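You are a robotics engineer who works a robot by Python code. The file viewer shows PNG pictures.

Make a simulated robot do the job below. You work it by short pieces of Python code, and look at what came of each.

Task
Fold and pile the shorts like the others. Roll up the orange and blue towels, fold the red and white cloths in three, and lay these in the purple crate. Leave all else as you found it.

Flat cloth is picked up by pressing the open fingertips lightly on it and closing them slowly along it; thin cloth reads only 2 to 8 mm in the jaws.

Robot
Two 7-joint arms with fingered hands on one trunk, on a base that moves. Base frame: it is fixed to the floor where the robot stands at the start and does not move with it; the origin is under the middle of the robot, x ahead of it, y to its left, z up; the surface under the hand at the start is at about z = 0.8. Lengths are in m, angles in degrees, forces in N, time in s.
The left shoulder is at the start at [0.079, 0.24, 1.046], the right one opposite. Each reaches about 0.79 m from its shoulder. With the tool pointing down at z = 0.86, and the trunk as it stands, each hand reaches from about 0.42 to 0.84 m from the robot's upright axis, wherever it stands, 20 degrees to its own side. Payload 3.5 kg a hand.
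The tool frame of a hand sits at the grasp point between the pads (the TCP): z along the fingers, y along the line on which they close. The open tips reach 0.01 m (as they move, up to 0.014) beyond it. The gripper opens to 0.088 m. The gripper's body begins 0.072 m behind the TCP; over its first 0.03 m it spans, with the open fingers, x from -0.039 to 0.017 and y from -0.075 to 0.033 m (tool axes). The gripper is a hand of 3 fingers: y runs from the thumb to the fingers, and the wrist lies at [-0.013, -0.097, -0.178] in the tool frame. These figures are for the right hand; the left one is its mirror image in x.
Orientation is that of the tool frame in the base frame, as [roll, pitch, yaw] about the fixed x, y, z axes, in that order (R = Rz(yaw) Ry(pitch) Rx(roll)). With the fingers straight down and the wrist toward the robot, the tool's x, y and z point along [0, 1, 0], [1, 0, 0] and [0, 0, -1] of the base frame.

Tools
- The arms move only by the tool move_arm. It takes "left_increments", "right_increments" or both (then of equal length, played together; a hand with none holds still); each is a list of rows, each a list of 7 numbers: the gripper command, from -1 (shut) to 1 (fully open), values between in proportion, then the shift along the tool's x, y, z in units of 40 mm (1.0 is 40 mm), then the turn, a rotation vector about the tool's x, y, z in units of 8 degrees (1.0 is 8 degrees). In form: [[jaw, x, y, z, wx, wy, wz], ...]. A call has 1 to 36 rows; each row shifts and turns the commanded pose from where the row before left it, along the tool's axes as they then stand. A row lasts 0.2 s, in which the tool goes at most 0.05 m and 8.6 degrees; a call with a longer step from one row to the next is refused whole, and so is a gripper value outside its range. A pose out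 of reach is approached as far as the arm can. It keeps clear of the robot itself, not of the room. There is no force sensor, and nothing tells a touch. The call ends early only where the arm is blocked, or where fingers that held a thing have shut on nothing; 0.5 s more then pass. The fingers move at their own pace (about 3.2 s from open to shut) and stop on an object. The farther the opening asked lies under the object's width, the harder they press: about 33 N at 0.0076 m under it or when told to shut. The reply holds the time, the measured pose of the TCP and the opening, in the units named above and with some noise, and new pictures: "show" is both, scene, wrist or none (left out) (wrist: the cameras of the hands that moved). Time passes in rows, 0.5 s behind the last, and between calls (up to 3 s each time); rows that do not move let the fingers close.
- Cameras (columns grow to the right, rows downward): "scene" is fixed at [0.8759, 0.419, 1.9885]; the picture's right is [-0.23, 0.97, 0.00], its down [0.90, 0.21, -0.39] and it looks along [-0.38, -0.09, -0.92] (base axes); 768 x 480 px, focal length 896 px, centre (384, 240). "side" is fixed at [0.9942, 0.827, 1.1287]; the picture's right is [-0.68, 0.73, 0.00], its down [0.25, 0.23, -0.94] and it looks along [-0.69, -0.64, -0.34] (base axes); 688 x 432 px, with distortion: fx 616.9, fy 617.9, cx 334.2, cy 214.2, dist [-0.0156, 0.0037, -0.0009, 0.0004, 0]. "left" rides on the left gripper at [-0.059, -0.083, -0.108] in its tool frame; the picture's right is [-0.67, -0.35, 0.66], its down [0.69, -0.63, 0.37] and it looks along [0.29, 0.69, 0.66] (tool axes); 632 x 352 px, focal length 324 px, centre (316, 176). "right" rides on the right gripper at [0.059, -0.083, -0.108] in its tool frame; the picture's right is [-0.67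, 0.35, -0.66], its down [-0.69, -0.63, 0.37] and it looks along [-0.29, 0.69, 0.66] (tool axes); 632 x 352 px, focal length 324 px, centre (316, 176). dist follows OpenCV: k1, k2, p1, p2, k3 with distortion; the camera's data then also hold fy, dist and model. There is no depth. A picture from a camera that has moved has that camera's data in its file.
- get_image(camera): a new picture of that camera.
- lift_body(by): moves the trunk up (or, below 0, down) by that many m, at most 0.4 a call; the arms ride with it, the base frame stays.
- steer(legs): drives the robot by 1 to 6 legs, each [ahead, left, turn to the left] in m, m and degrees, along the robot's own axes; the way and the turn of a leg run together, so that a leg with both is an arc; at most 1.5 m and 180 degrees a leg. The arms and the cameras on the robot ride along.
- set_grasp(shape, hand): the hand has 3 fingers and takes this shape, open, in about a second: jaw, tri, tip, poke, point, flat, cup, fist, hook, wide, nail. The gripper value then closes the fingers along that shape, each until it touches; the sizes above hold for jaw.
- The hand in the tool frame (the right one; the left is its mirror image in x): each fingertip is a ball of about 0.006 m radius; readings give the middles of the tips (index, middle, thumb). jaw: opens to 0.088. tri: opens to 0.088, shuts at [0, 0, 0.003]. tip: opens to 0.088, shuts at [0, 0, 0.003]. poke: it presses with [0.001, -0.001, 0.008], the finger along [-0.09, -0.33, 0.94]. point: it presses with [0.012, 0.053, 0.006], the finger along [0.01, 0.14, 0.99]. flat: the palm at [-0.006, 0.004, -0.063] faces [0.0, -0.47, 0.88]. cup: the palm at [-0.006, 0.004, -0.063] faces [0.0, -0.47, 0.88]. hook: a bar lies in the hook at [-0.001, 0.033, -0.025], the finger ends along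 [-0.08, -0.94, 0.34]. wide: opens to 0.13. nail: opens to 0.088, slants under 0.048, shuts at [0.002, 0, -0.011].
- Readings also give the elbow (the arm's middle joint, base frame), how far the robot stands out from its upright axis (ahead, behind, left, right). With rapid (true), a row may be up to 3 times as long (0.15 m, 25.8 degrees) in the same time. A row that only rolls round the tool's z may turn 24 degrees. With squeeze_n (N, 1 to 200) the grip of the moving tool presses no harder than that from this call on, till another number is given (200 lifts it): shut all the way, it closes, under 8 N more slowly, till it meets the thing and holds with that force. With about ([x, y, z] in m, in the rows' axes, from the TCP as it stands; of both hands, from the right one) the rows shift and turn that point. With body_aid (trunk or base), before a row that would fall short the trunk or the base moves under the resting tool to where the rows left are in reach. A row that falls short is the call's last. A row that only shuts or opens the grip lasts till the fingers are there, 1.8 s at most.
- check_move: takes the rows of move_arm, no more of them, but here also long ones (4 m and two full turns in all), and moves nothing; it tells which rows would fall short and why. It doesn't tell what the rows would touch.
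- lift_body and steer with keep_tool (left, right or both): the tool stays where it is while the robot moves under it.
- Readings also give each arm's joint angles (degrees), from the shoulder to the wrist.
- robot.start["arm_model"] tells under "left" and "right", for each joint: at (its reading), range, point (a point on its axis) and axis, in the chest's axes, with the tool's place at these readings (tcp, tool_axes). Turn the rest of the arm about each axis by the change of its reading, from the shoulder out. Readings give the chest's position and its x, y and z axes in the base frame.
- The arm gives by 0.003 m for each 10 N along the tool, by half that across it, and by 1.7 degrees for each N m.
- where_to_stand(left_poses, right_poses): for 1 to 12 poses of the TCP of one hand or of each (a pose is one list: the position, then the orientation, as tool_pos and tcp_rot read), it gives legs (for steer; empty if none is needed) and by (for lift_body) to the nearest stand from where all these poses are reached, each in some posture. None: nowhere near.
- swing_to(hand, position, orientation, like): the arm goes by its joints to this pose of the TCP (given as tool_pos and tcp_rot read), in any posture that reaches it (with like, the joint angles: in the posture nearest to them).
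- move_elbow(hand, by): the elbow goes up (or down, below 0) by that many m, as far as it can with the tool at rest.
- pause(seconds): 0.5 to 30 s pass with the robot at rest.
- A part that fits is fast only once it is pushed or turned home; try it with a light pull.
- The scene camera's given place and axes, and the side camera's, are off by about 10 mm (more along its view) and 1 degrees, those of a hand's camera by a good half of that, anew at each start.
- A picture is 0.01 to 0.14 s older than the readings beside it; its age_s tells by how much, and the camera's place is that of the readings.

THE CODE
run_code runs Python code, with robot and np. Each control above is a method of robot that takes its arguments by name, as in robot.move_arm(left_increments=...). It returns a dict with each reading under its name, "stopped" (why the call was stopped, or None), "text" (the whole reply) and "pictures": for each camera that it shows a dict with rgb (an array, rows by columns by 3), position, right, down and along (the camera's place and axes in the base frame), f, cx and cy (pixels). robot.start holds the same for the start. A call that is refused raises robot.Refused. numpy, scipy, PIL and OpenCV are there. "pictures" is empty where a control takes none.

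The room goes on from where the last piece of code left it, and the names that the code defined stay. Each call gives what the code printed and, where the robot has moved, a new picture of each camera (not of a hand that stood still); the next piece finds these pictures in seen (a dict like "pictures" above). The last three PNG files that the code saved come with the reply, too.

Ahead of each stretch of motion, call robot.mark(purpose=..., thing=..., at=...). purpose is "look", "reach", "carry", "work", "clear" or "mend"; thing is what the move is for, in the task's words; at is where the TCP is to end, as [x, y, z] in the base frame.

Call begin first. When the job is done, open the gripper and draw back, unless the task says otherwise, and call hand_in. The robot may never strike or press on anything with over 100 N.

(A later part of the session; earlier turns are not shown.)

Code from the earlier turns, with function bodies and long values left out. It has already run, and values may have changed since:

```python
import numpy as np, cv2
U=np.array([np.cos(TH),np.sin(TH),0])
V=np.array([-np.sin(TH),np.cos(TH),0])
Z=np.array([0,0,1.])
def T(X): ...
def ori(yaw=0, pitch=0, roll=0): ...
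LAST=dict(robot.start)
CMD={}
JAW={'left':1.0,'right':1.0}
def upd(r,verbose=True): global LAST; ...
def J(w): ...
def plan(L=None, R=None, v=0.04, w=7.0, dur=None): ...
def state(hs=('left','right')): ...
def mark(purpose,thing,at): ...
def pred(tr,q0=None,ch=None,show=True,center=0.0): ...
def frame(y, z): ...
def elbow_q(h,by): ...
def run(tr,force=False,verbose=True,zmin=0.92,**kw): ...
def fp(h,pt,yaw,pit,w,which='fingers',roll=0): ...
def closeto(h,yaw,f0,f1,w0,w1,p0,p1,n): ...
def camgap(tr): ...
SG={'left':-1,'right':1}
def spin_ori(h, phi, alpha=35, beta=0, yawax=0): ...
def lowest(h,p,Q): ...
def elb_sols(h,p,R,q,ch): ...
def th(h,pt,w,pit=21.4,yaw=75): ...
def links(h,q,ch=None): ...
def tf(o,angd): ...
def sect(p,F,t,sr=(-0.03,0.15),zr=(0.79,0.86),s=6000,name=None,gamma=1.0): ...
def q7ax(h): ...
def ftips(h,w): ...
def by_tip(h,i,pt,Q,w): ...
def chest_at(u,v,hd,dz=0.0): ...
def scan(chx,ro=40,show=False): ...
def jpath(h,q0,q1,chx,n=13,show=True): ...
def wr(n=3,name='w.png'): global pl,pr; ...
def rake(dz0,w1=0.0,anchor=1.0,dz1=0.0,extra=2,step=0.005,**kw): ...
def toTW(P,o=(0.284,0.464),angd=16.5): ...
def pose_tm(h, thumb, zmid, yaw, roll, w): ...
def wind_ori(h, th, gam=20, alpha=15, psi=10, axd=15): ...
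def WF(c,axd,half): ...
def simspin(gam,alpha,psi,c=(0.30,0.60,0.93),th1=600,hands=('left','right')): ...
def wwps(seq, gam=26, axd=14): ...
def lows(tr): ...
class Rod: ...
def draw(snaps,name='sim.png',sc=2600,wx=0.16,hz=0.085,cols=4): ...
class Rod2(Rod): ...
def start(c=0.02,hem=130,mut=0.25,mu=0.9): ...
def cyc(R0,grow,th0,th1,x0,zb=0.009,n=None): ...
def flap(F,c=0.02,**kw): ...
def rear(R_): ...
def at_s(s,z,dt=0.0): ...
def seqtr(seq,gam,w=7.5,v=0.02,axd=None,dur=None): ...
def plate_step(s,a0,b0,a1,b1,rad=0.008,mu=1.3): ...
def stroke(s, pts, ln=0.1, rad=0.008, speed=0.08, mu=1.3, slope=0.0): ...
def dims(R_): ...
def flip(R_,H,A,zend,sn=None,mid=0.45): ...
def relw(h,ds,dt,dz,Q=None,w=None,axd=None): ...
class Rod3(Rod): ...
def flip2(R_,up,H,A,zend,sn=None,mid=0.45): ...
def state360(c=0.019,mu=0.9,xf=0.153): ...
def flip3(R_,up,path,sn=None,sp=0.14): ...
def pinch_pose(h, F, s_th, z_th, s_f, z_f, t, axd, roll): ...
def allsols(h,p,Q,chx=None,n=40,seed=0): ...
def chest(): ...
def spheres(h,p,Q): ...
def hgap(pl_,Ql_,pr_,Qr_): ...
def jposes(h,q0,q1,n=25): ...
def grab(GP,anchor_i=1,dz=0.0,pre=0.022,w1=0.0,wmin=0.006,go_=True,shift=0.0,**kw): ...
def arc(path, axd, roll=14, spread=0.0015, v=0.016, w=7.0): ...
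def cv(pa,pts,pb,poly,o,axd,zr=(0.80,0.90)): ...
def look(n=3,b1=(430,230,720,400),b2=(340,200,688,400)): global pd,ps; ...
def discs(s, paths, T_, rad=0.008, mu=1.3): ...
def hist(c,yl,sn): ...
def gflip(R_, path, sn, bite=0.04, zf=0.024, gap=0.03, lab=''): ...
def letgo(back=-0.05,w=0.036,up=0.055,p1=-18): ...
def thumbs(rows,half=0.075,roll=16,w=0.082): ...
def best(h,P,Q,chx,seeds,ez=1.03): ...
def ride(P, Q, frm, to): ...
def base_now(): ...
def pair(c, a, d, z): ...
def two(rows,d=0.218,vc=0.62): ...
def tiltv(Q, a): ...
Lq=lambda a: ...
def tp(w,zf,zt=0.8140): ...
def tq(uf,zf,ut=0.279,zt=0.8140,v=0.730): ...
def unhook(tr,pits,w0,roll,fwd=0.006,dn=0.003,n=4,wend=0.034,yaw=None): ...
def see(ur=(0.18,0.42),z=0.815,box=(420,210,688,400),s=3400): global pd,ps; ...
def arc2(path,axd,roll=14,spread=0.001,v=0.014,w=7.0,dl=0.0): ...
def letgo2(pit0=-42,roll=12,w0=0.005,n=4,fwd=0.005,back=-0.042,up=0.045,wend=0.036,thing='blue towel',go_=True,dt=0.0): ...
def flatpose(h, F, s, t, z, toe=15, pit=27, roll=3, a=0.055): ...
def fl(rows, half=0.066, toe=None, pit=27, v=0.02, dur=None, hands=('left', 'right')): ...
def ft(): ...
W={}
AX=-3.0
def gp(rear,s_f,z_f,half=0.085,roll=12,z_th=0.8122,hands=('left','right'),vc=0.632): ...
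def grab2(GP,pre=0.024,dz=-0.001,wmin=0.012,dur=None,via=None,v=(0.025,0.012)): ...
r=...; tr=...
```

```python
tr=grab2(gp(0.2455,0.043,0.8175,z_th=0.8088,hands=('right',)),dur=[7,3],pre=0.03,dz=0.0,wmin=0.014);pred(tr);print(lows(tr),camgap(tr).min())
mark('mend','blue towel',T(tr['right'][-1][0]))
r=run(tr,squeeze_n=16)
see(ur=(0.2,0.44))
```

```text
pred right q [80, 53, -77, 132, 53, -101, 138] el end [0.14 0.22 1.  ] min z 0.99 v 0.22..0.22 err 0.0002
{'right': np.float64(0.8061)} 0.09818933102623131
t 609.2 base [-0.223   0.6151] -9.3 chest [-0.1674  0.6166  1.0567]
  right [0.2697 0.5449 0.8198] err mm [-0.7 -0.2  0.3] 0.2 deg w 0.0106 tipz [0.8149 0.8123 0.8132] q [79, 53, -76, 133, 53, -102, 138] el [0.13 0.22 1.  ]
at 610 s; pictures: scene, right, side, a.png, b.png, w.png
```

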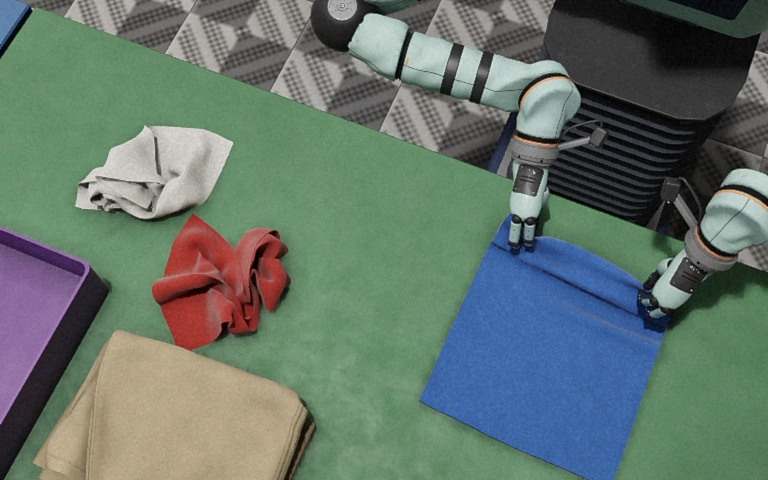

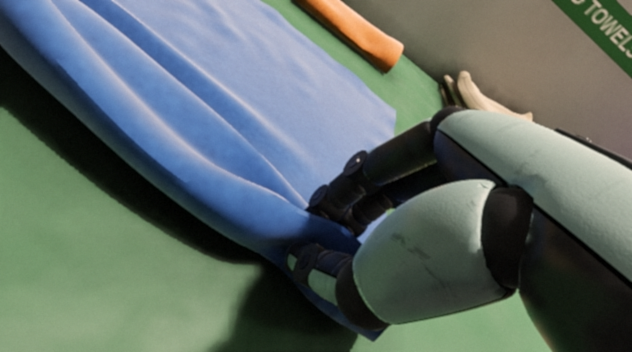

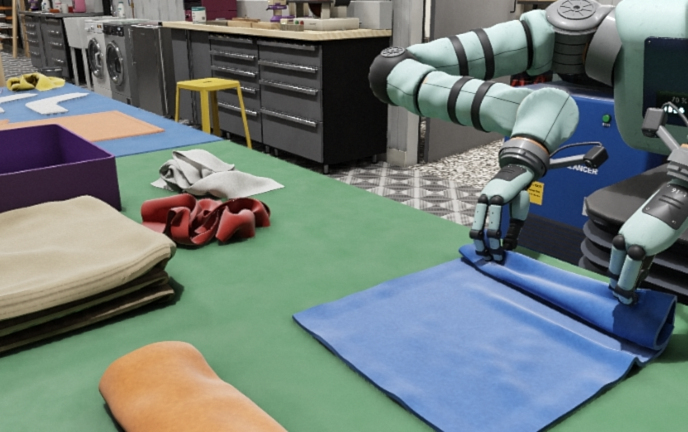

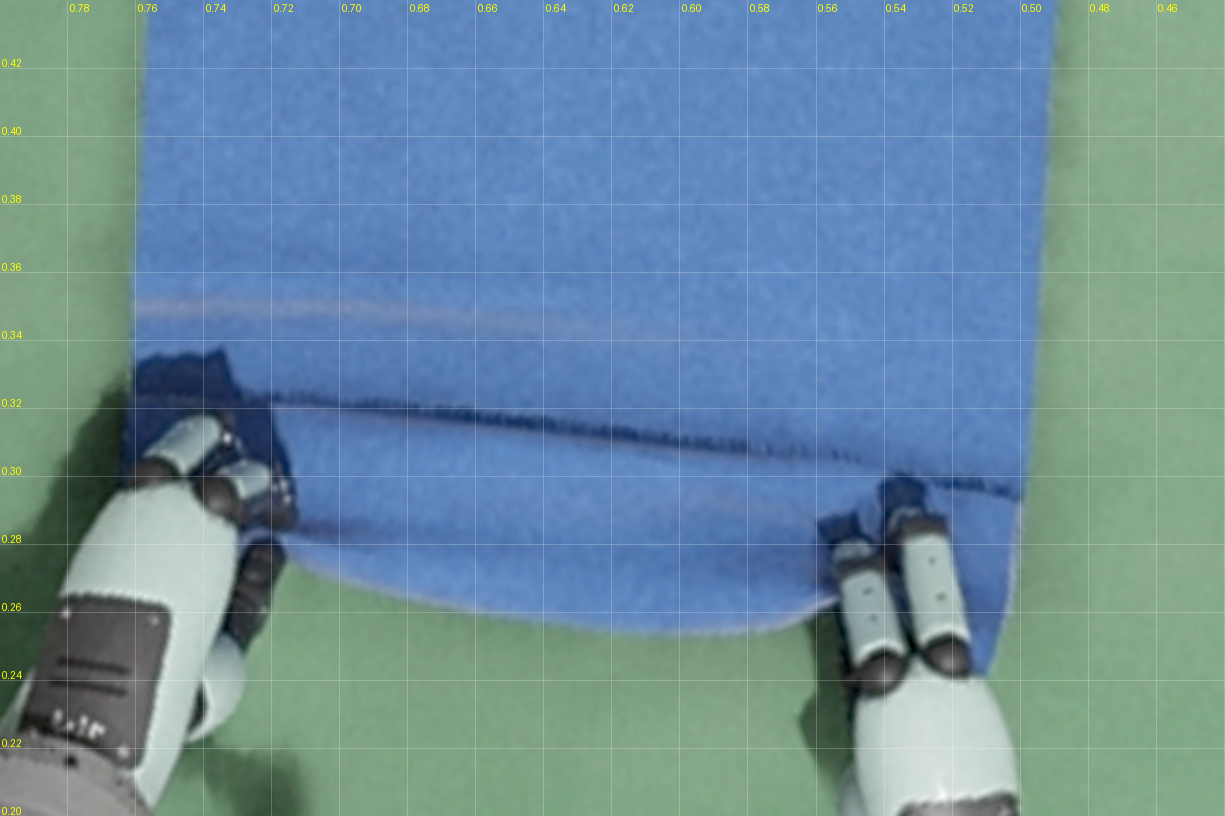

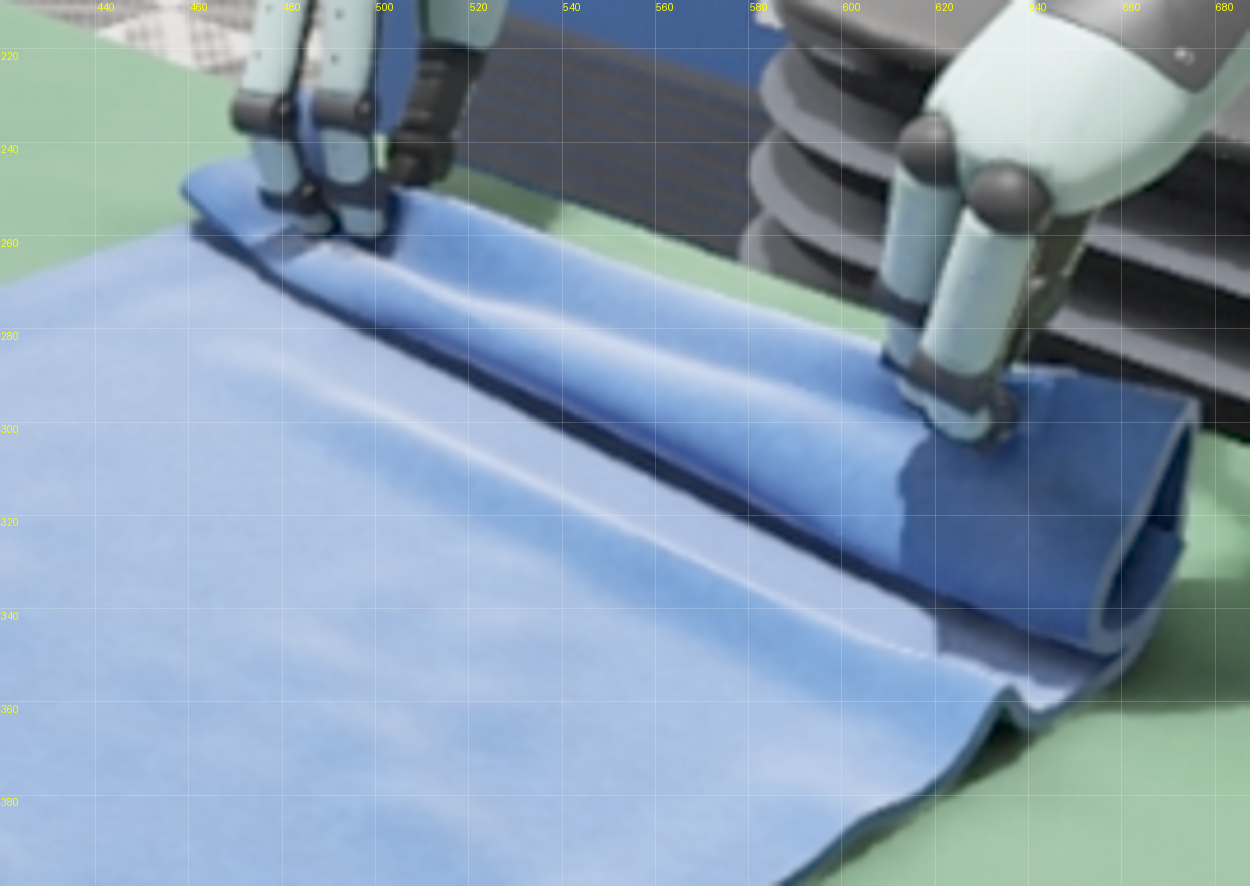

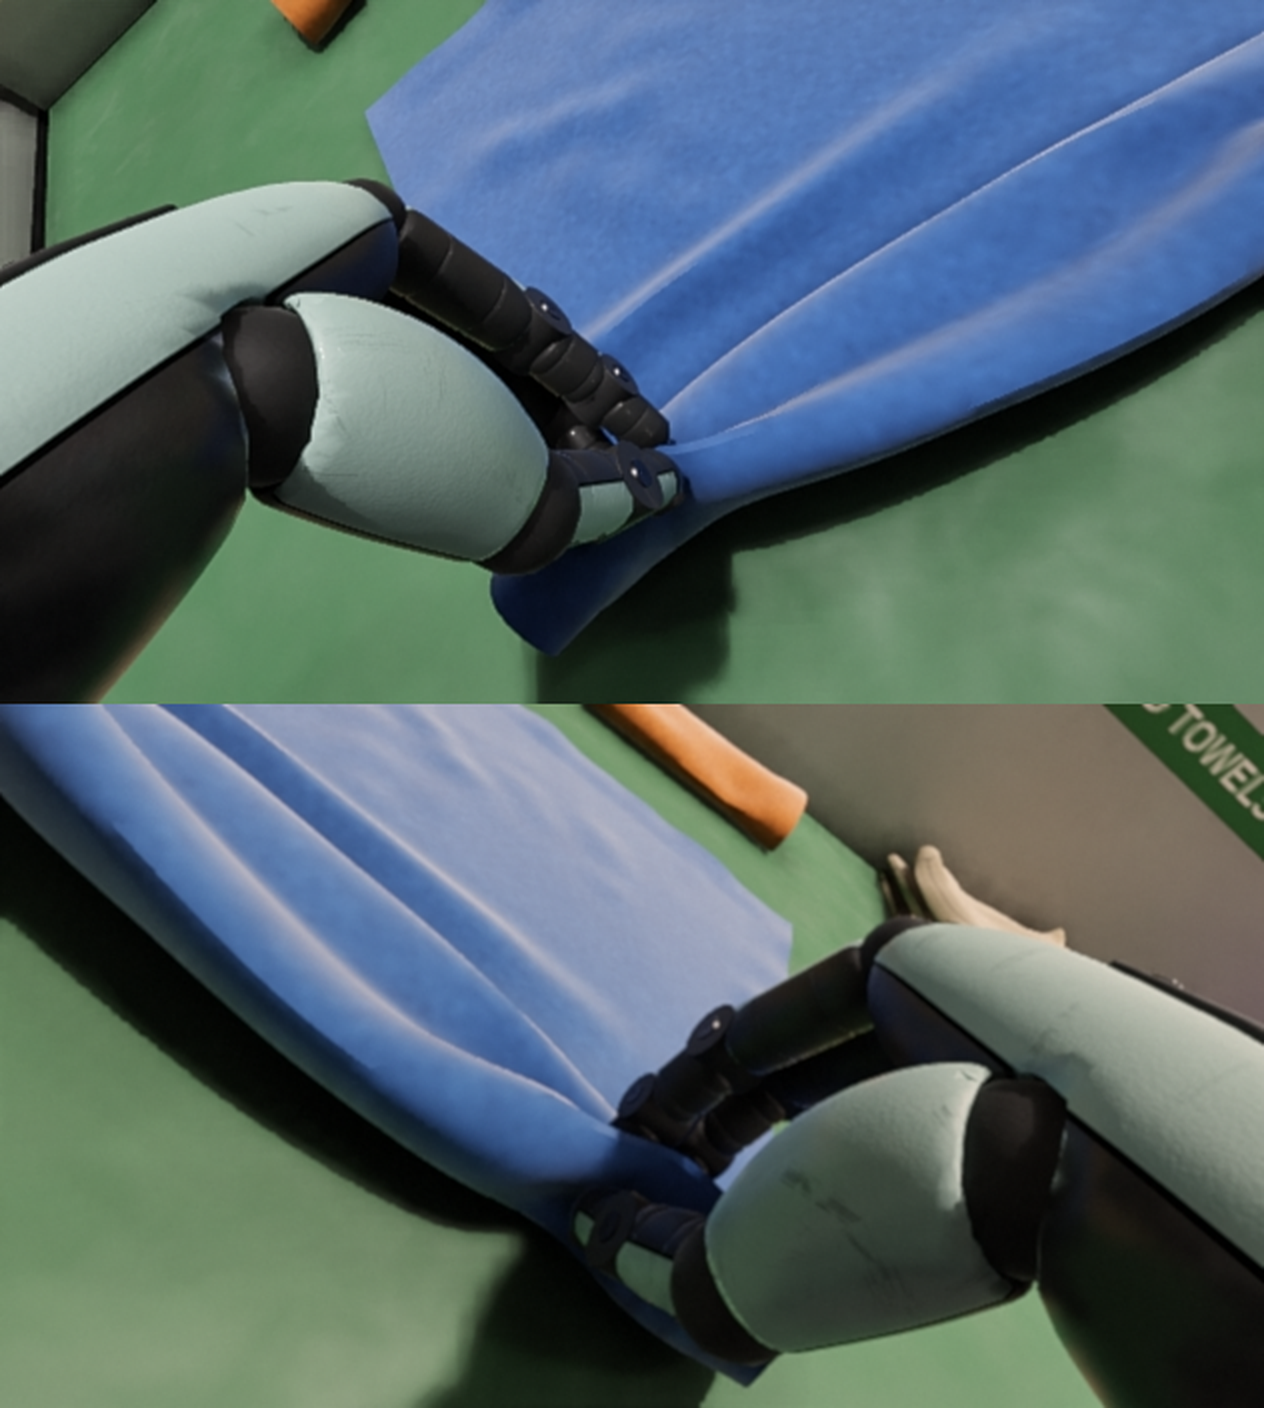

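```python
def wp(h,rows,v0,roll=12):
    u0=rows[0][0];return [((u,v0+np.tan(np.radians(AX))*(u-u0),z),ori(AX,p,SG[h]*roll),None) for u,z,p in rows]
WR=wp('right',[(0.274,0.832,5),(0.288,0.842,-10),(0.310,0.846,-26),(0.332,0.841,-37),(0.348,0.832,-43),(0.357,0.828,-44)],0.5445)
WL=wp('left',[(0.298,0.849,-9),(0.302,0.851,-13),(0.320,0.853,-25),(0.342,0.848,-36),(0.361,0.838,-42),(0.372,0.829,-43)],0.7155)
tr=plan(L=WL,R=WR,v=0.010,w=6);pred(tr);print(lows(tr),camgap(tr).min())
mark('work','blue towel',WR[-1][0])
r=run(tr)
see(ur=(0.24,0.48))
```

```text
pred left q [95, 41, -75, 62, 132, -100, 76] el end [0.19 0.93 1.05] min z 1.05 v 0.93..1.04 err 0.0002
 pred right q [93, 37, -70, 64, 128, -102, 87] el end [0.18 0.31 1.03] min z 1.01 v 0.22..0.31 err 0.0001
{'left': np.float64(0.8115), 'right': np.float64(0.8101)} 0.09861939822484458
t 612.7 base [-0.223   0.6151] -9.3 chest [-0.1661  0.6163  1.0567]
  left [0.3714 0.7115 0.8294] err mm [-0.6 -0.1  0.4] 0.3 deg w 0.001 tipz [0.8165 0.8186 0.8272] q [95, 42, -75, 64, 131, -100, 77] el [0.19 0.93 1.05]
  right [0.3565 0.5402 0.8279] err mm [-0.5  0.  -0.1] 0.5 deg w 0.007 tipz [0.8163 0.8138 0.8263] q [93, 39, -70, 67, 128, -102, 88] el [0.18 0.3  1.04]
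at 613 s; pictures: scene, right, left, side, a.png, b.png, w.png
```

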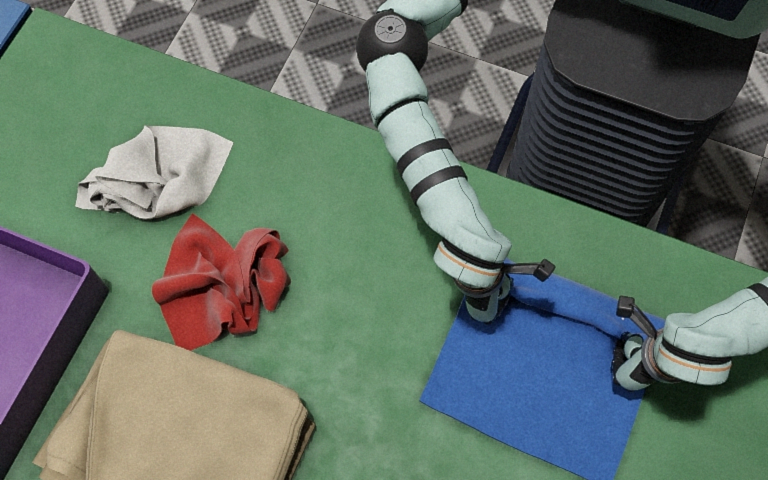

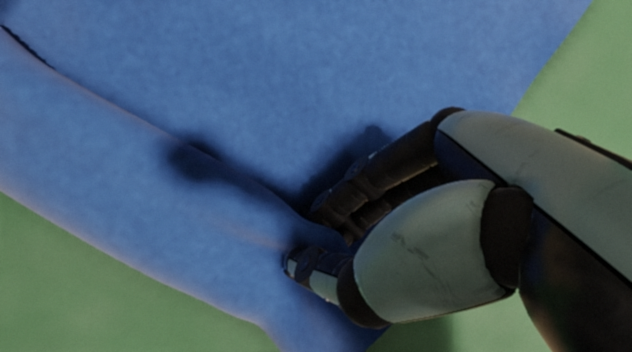

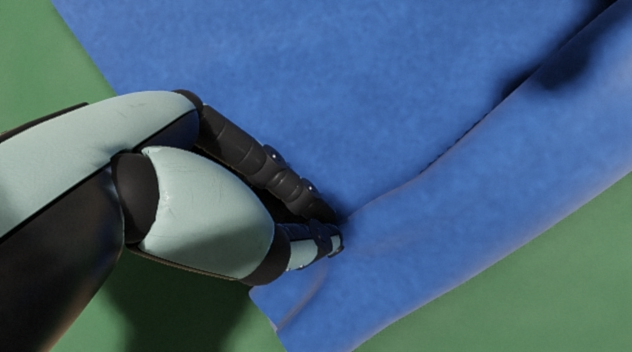

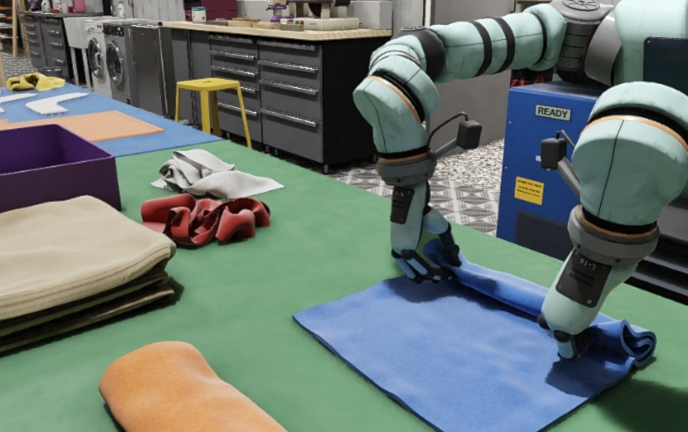

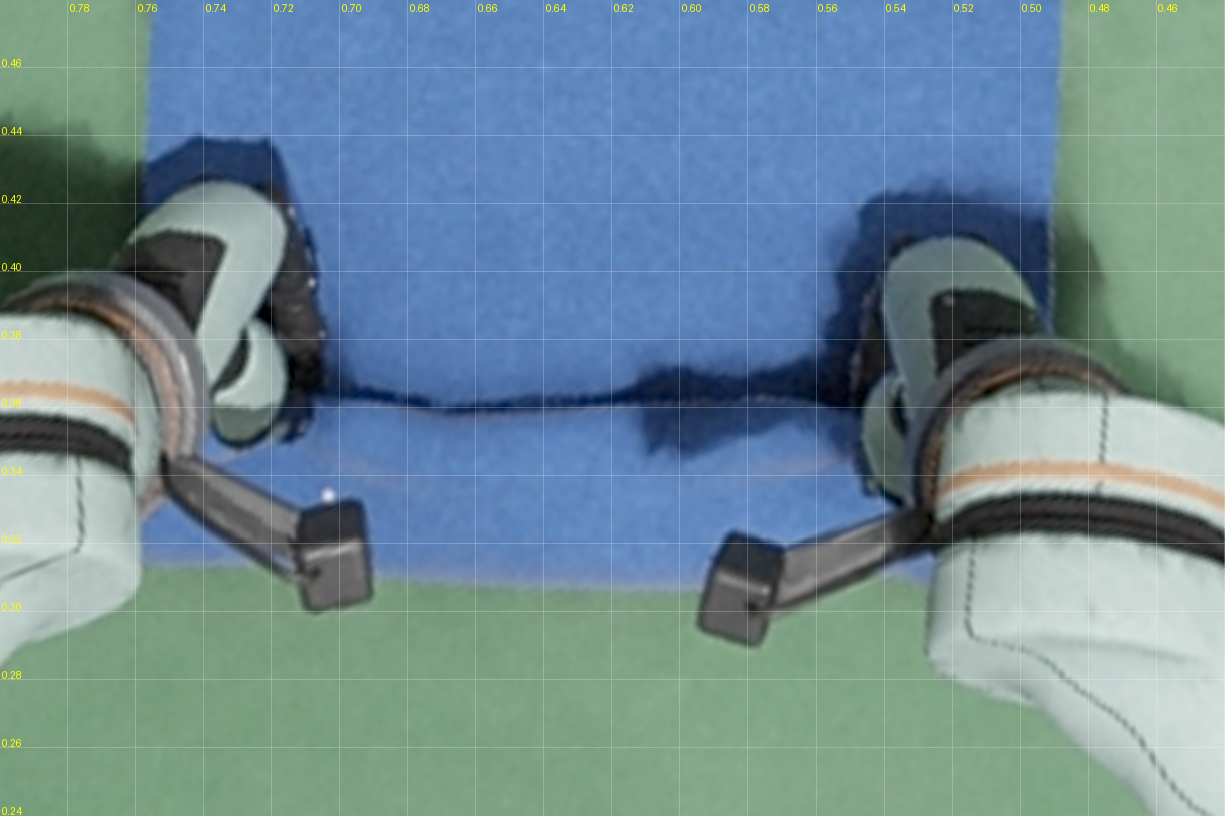

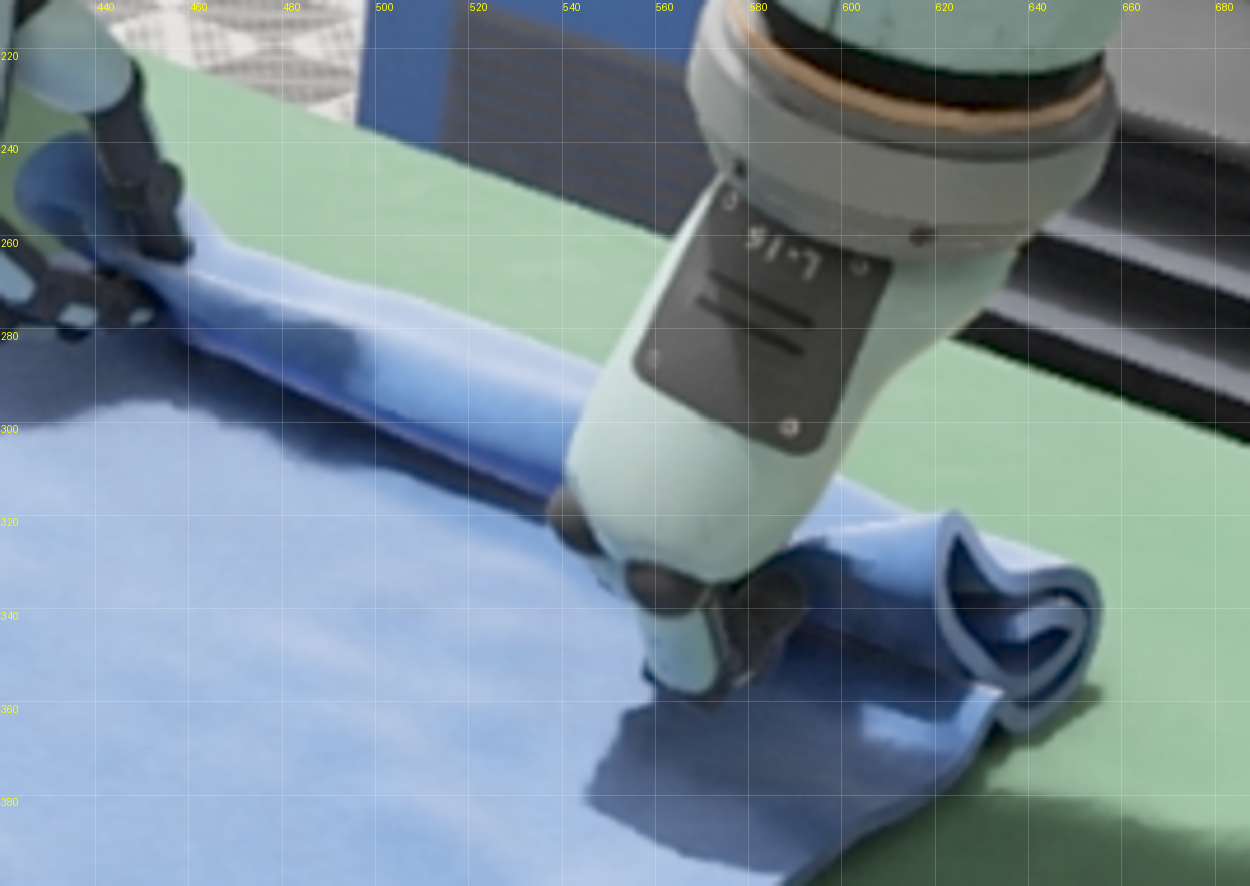

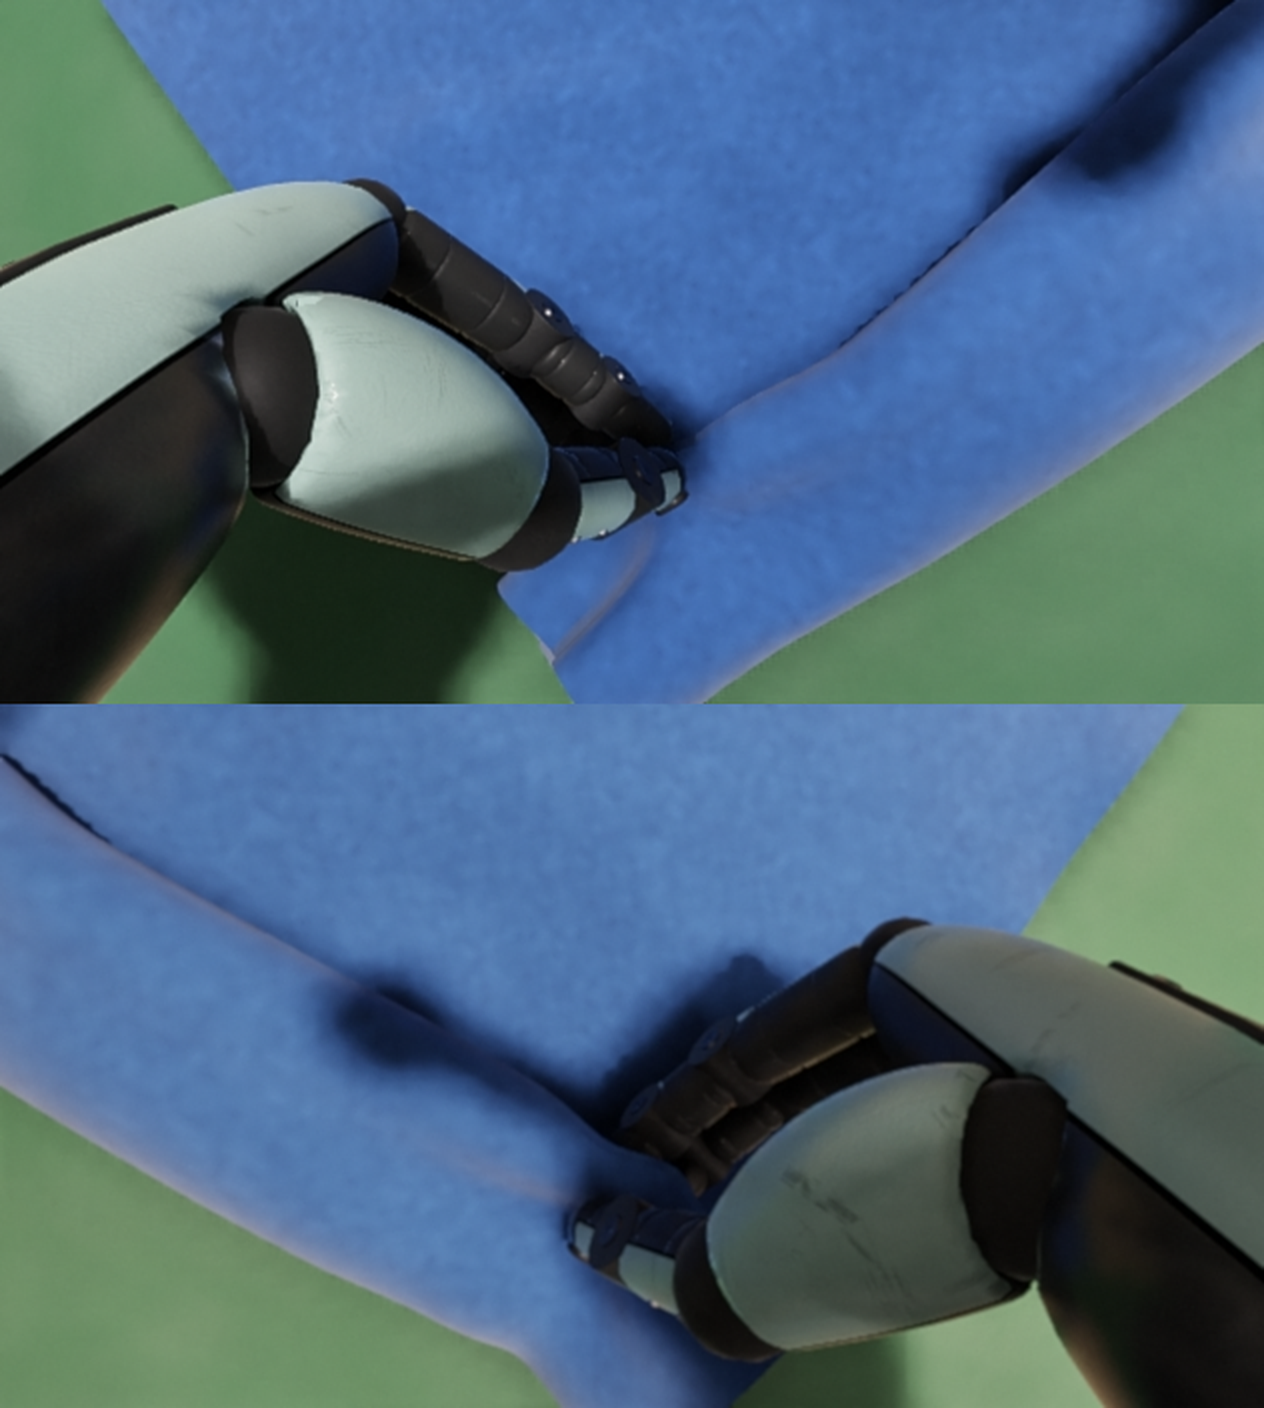

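```python
def letgo3(hands,pit0=-43,roll=12,w0=0.005,n=4,fwd=0.008,back=-0.045,up=0.04,wend=0.046):
    a=np.radians(AX);d=np.cos(a)*U+np.sin(a)*V;tr={}
    for h in hands:
        p,Q=CMD[h];f0=p+Q@ftips(h,w0)[1];x=[]
        for k in range(1,n+1):
            f=k/n;w=w0+0.0055*k;Qk=ori(AX,pit0+14*f,SG[h]*roll)
            x.append((f0+d*fwd*f+Z*0.001*f-Qk@ftips(h,w)[1],Qk,J(0.075)))
        tr[h]=x
    sv=dict(CMD),dict(JAW)
    for h in tr: CMD[h]=tr[h][-1][:2];JAW[h]=tr[h][-1][2]
    t2=plan(**{h[0].upper():[relw(h,0.012,0,0.012,ori(AX,pit0+27,SG[h]*roll),wend),relw(h,0.004,0,up-0.008,ori(AX,-3,SG[h]*roll),wend),relw(h,back+0.012,0,up-0.008,ori(AX,8,SG[h]*roll),wend)] for h in hands},v=0.016,dur=[2,2,2])
    CMD.update(sv[0]);JAW.update(sv[1])
    return {h:tr[h]+list(t2[h]) for h in tr}
tr=letgo3(('left',),back=-0.04);pred(tr);print(lows(tr),camgap(tr).min())
mark('work','blue towel',T(tr['left'][-1][0]))
r=run(tr)
see(ur=(0.24,0.48))
```

```text
pred left q [86, 65, -72, 122, 63, -77, 112] el end [0.13 1.04 1.06] min z 1.05 v 0.94..1.04 err 0.0000
{'left': np.float64(0.8146)} 0.09886101769011406
t 615.5 base [-0.223   0.6151] -9.3 chest [-0.1665  0.6167  1.0567]
  left [0.3403 0.7133 0.8662] err mm [ 0.  -0.  -0.1] 0.2 deg w 0.0454 tipz [0.8621 0.8591 0.8534] q [86, 64, -71, 122, 64, -78, 112] el [0.13 1.04 1.05]
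at 615 s; pictures: scene, left, side, a.png, b.png, w.png
```

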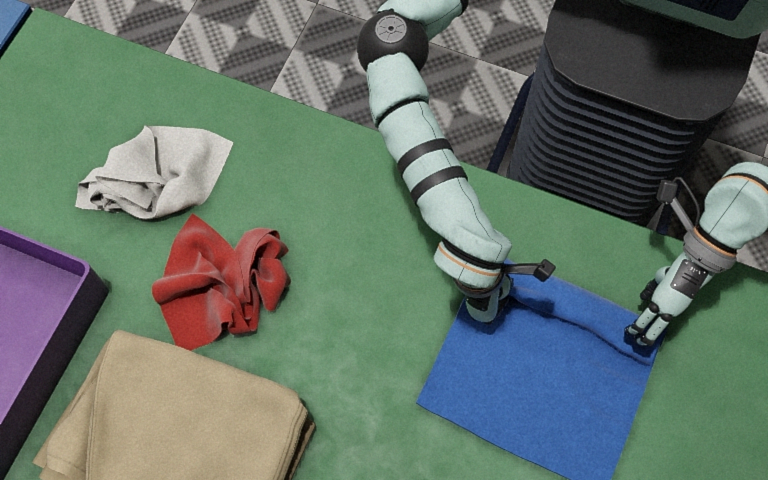

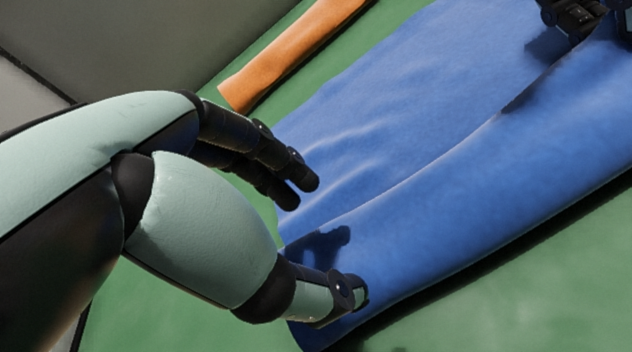

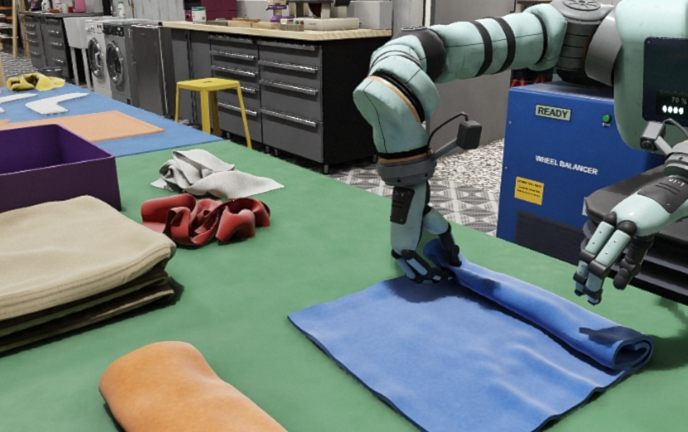

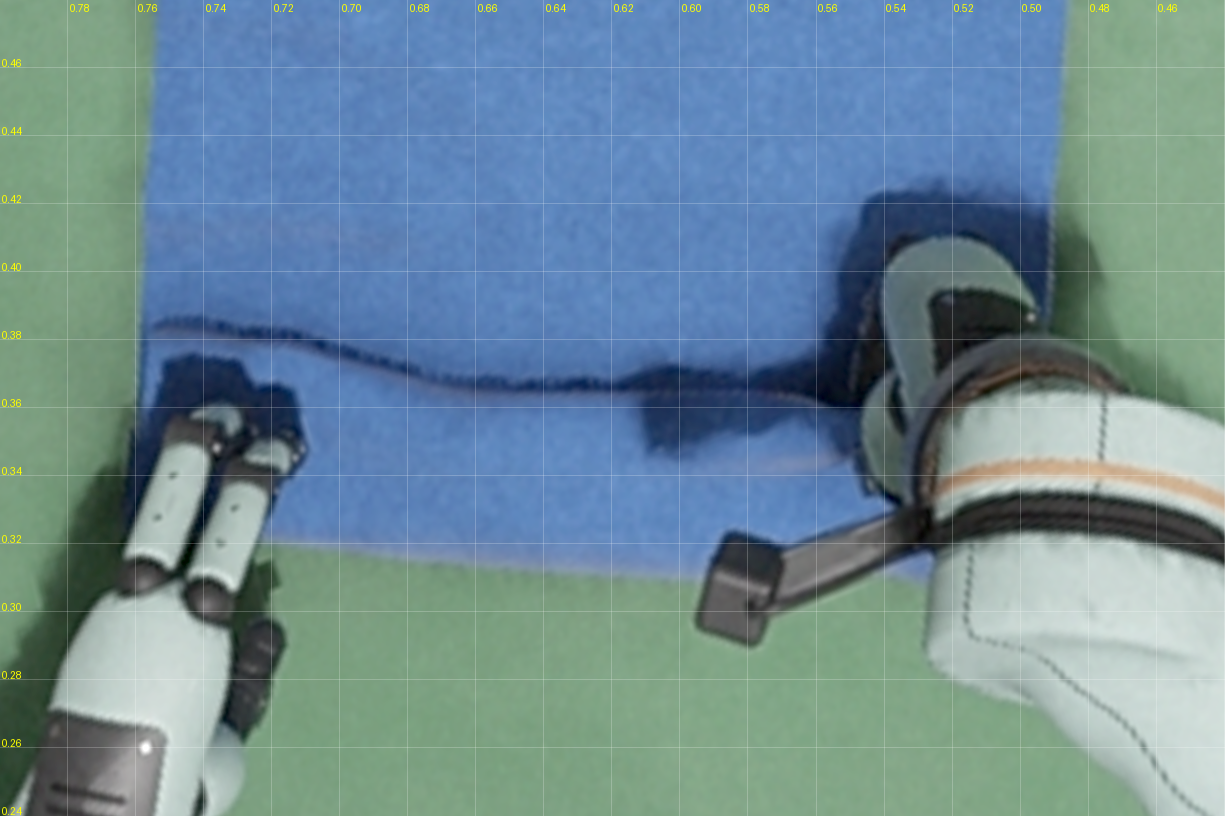

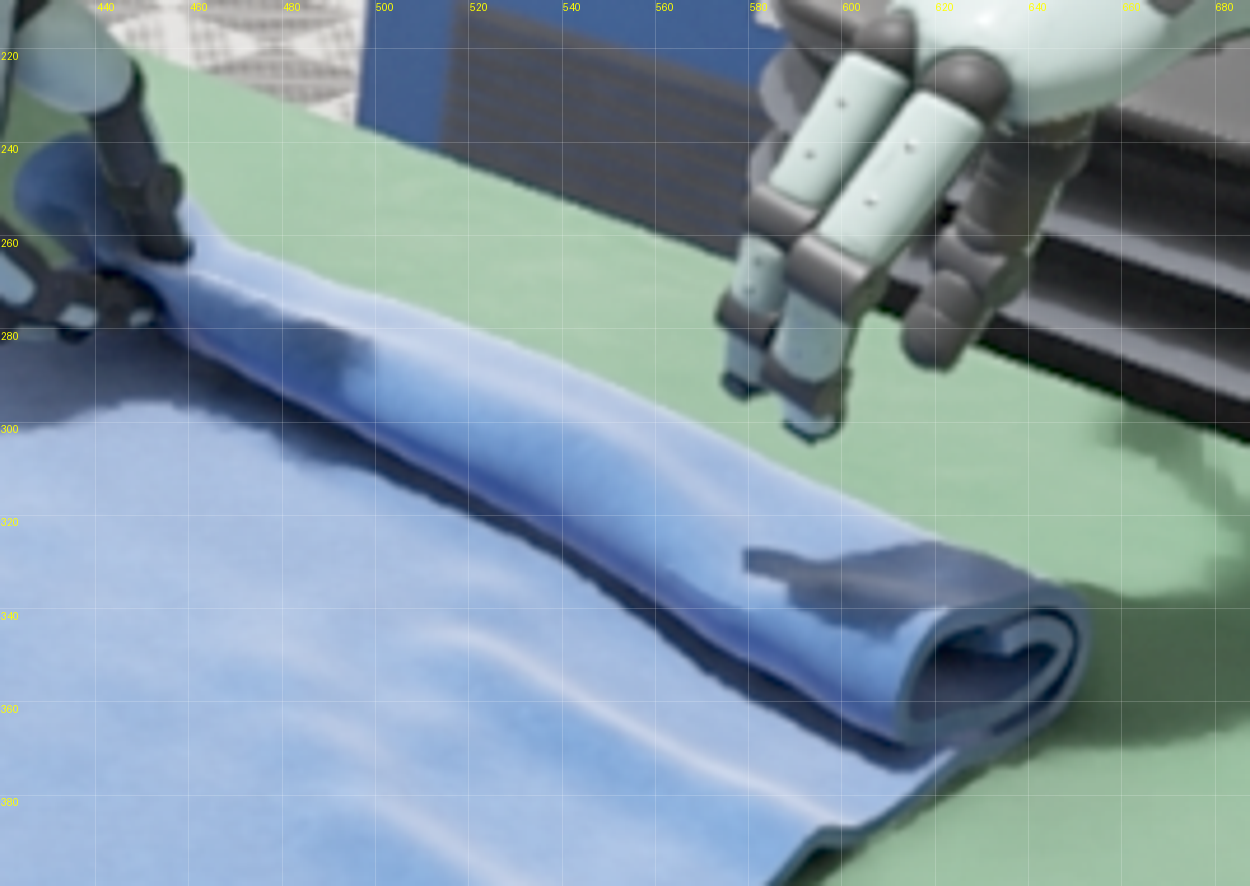

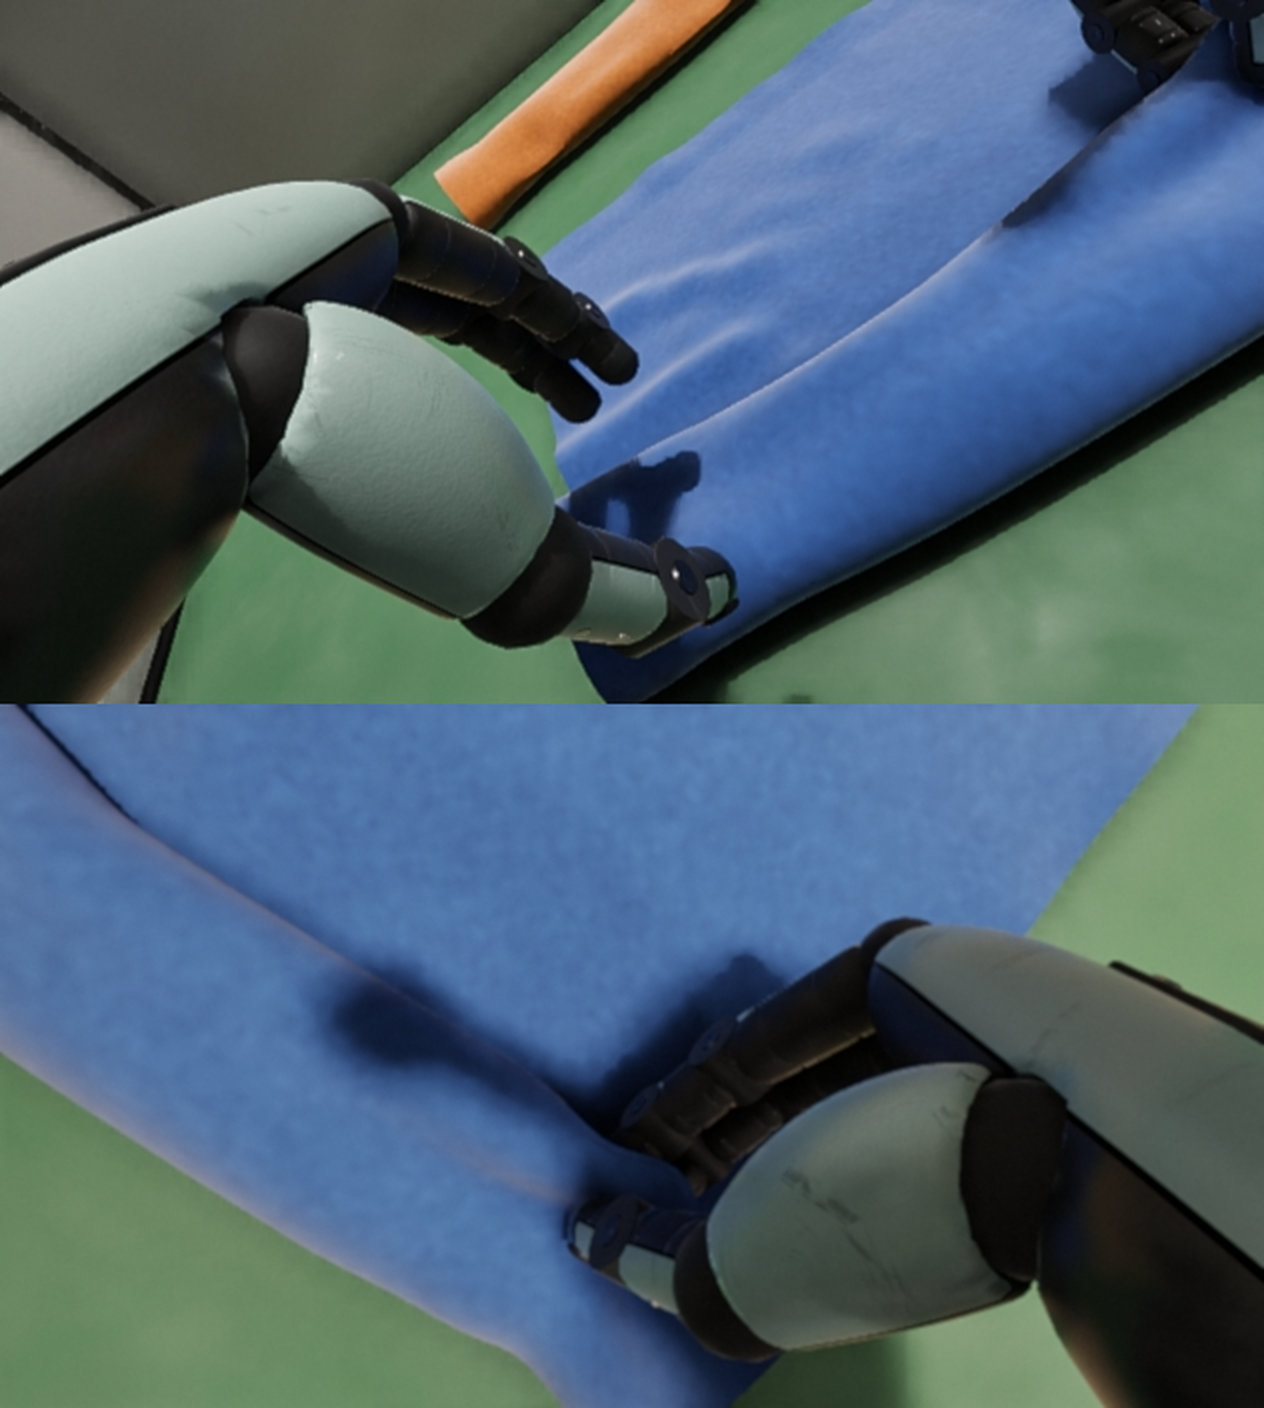

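```python
tr=grab2(gp(0.3155,0.042,0.8215,z_th=0.809,hands=('left',),vc=0.629),dur=[2,3],pre=0.026,dz=0.0,wmin=0.016);pred(tr);print(lows(tr),camgap(tr).min())
mark('work','blue towel',T(tr['left'][-1][0]))
r=run(tr,squeeze_n=14)
if r is not None and LAST['left_width']>0.006:
    tr=letgo3(('right',),pit0=-44,w0=0.007,back=-0.036);pred(tr);print(lows(tr),camgap(tr).min())
    mark('work','blue towel',T(tr['right'][-1][0]));r=run(tr)
see(ur=(0.24,0.48))
```

```text
pred left q [77, 61, -73, 122, 42, -75, 117] el end [0.13 1.04 1.01] min z 1.01 v 1.04..1.05 err 0.0002
{'left': np.float64(0.8077)} 0.19212611862199436
t 619.4 base [-0.223   0.6151] -9.3 chest [-0.1671  0.6168  1.0577]
  left [0.3468 0.7131 0.8227] err mm [-0.4  0.2  0.5] 0.4 deg w 0.0125 tipz [0.8182 0.8168 0.8133] q [77, 61, -73, 122, 43, -76, 118] el [0.13 1.04 1.01]
 pred right q [88, 55, -72, 120, 65, -89, 124] el end [0.14 0.22 1.04] min z 1.04 v 0.22..0.30 err 0.0000
{'right': np.float64(0.8132)} 0.11493842148736265
t 622.1 base [-0.223   0.6151] -9.3 chest [-0.1675  0.6166  1.0577]
  right [0.3284 0.5418 0.8653] err mm [-0.9  0.1 -0.1] 0.1 deg w 0.0464 tipz [0.862  0.858  0.8525] q [87, 55, -71, 121, 65, -90, 124] el [0.14 0.22 1.04]
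at 622 s; pictures: scene, right, left, side, a.png, b.png, w.png
```

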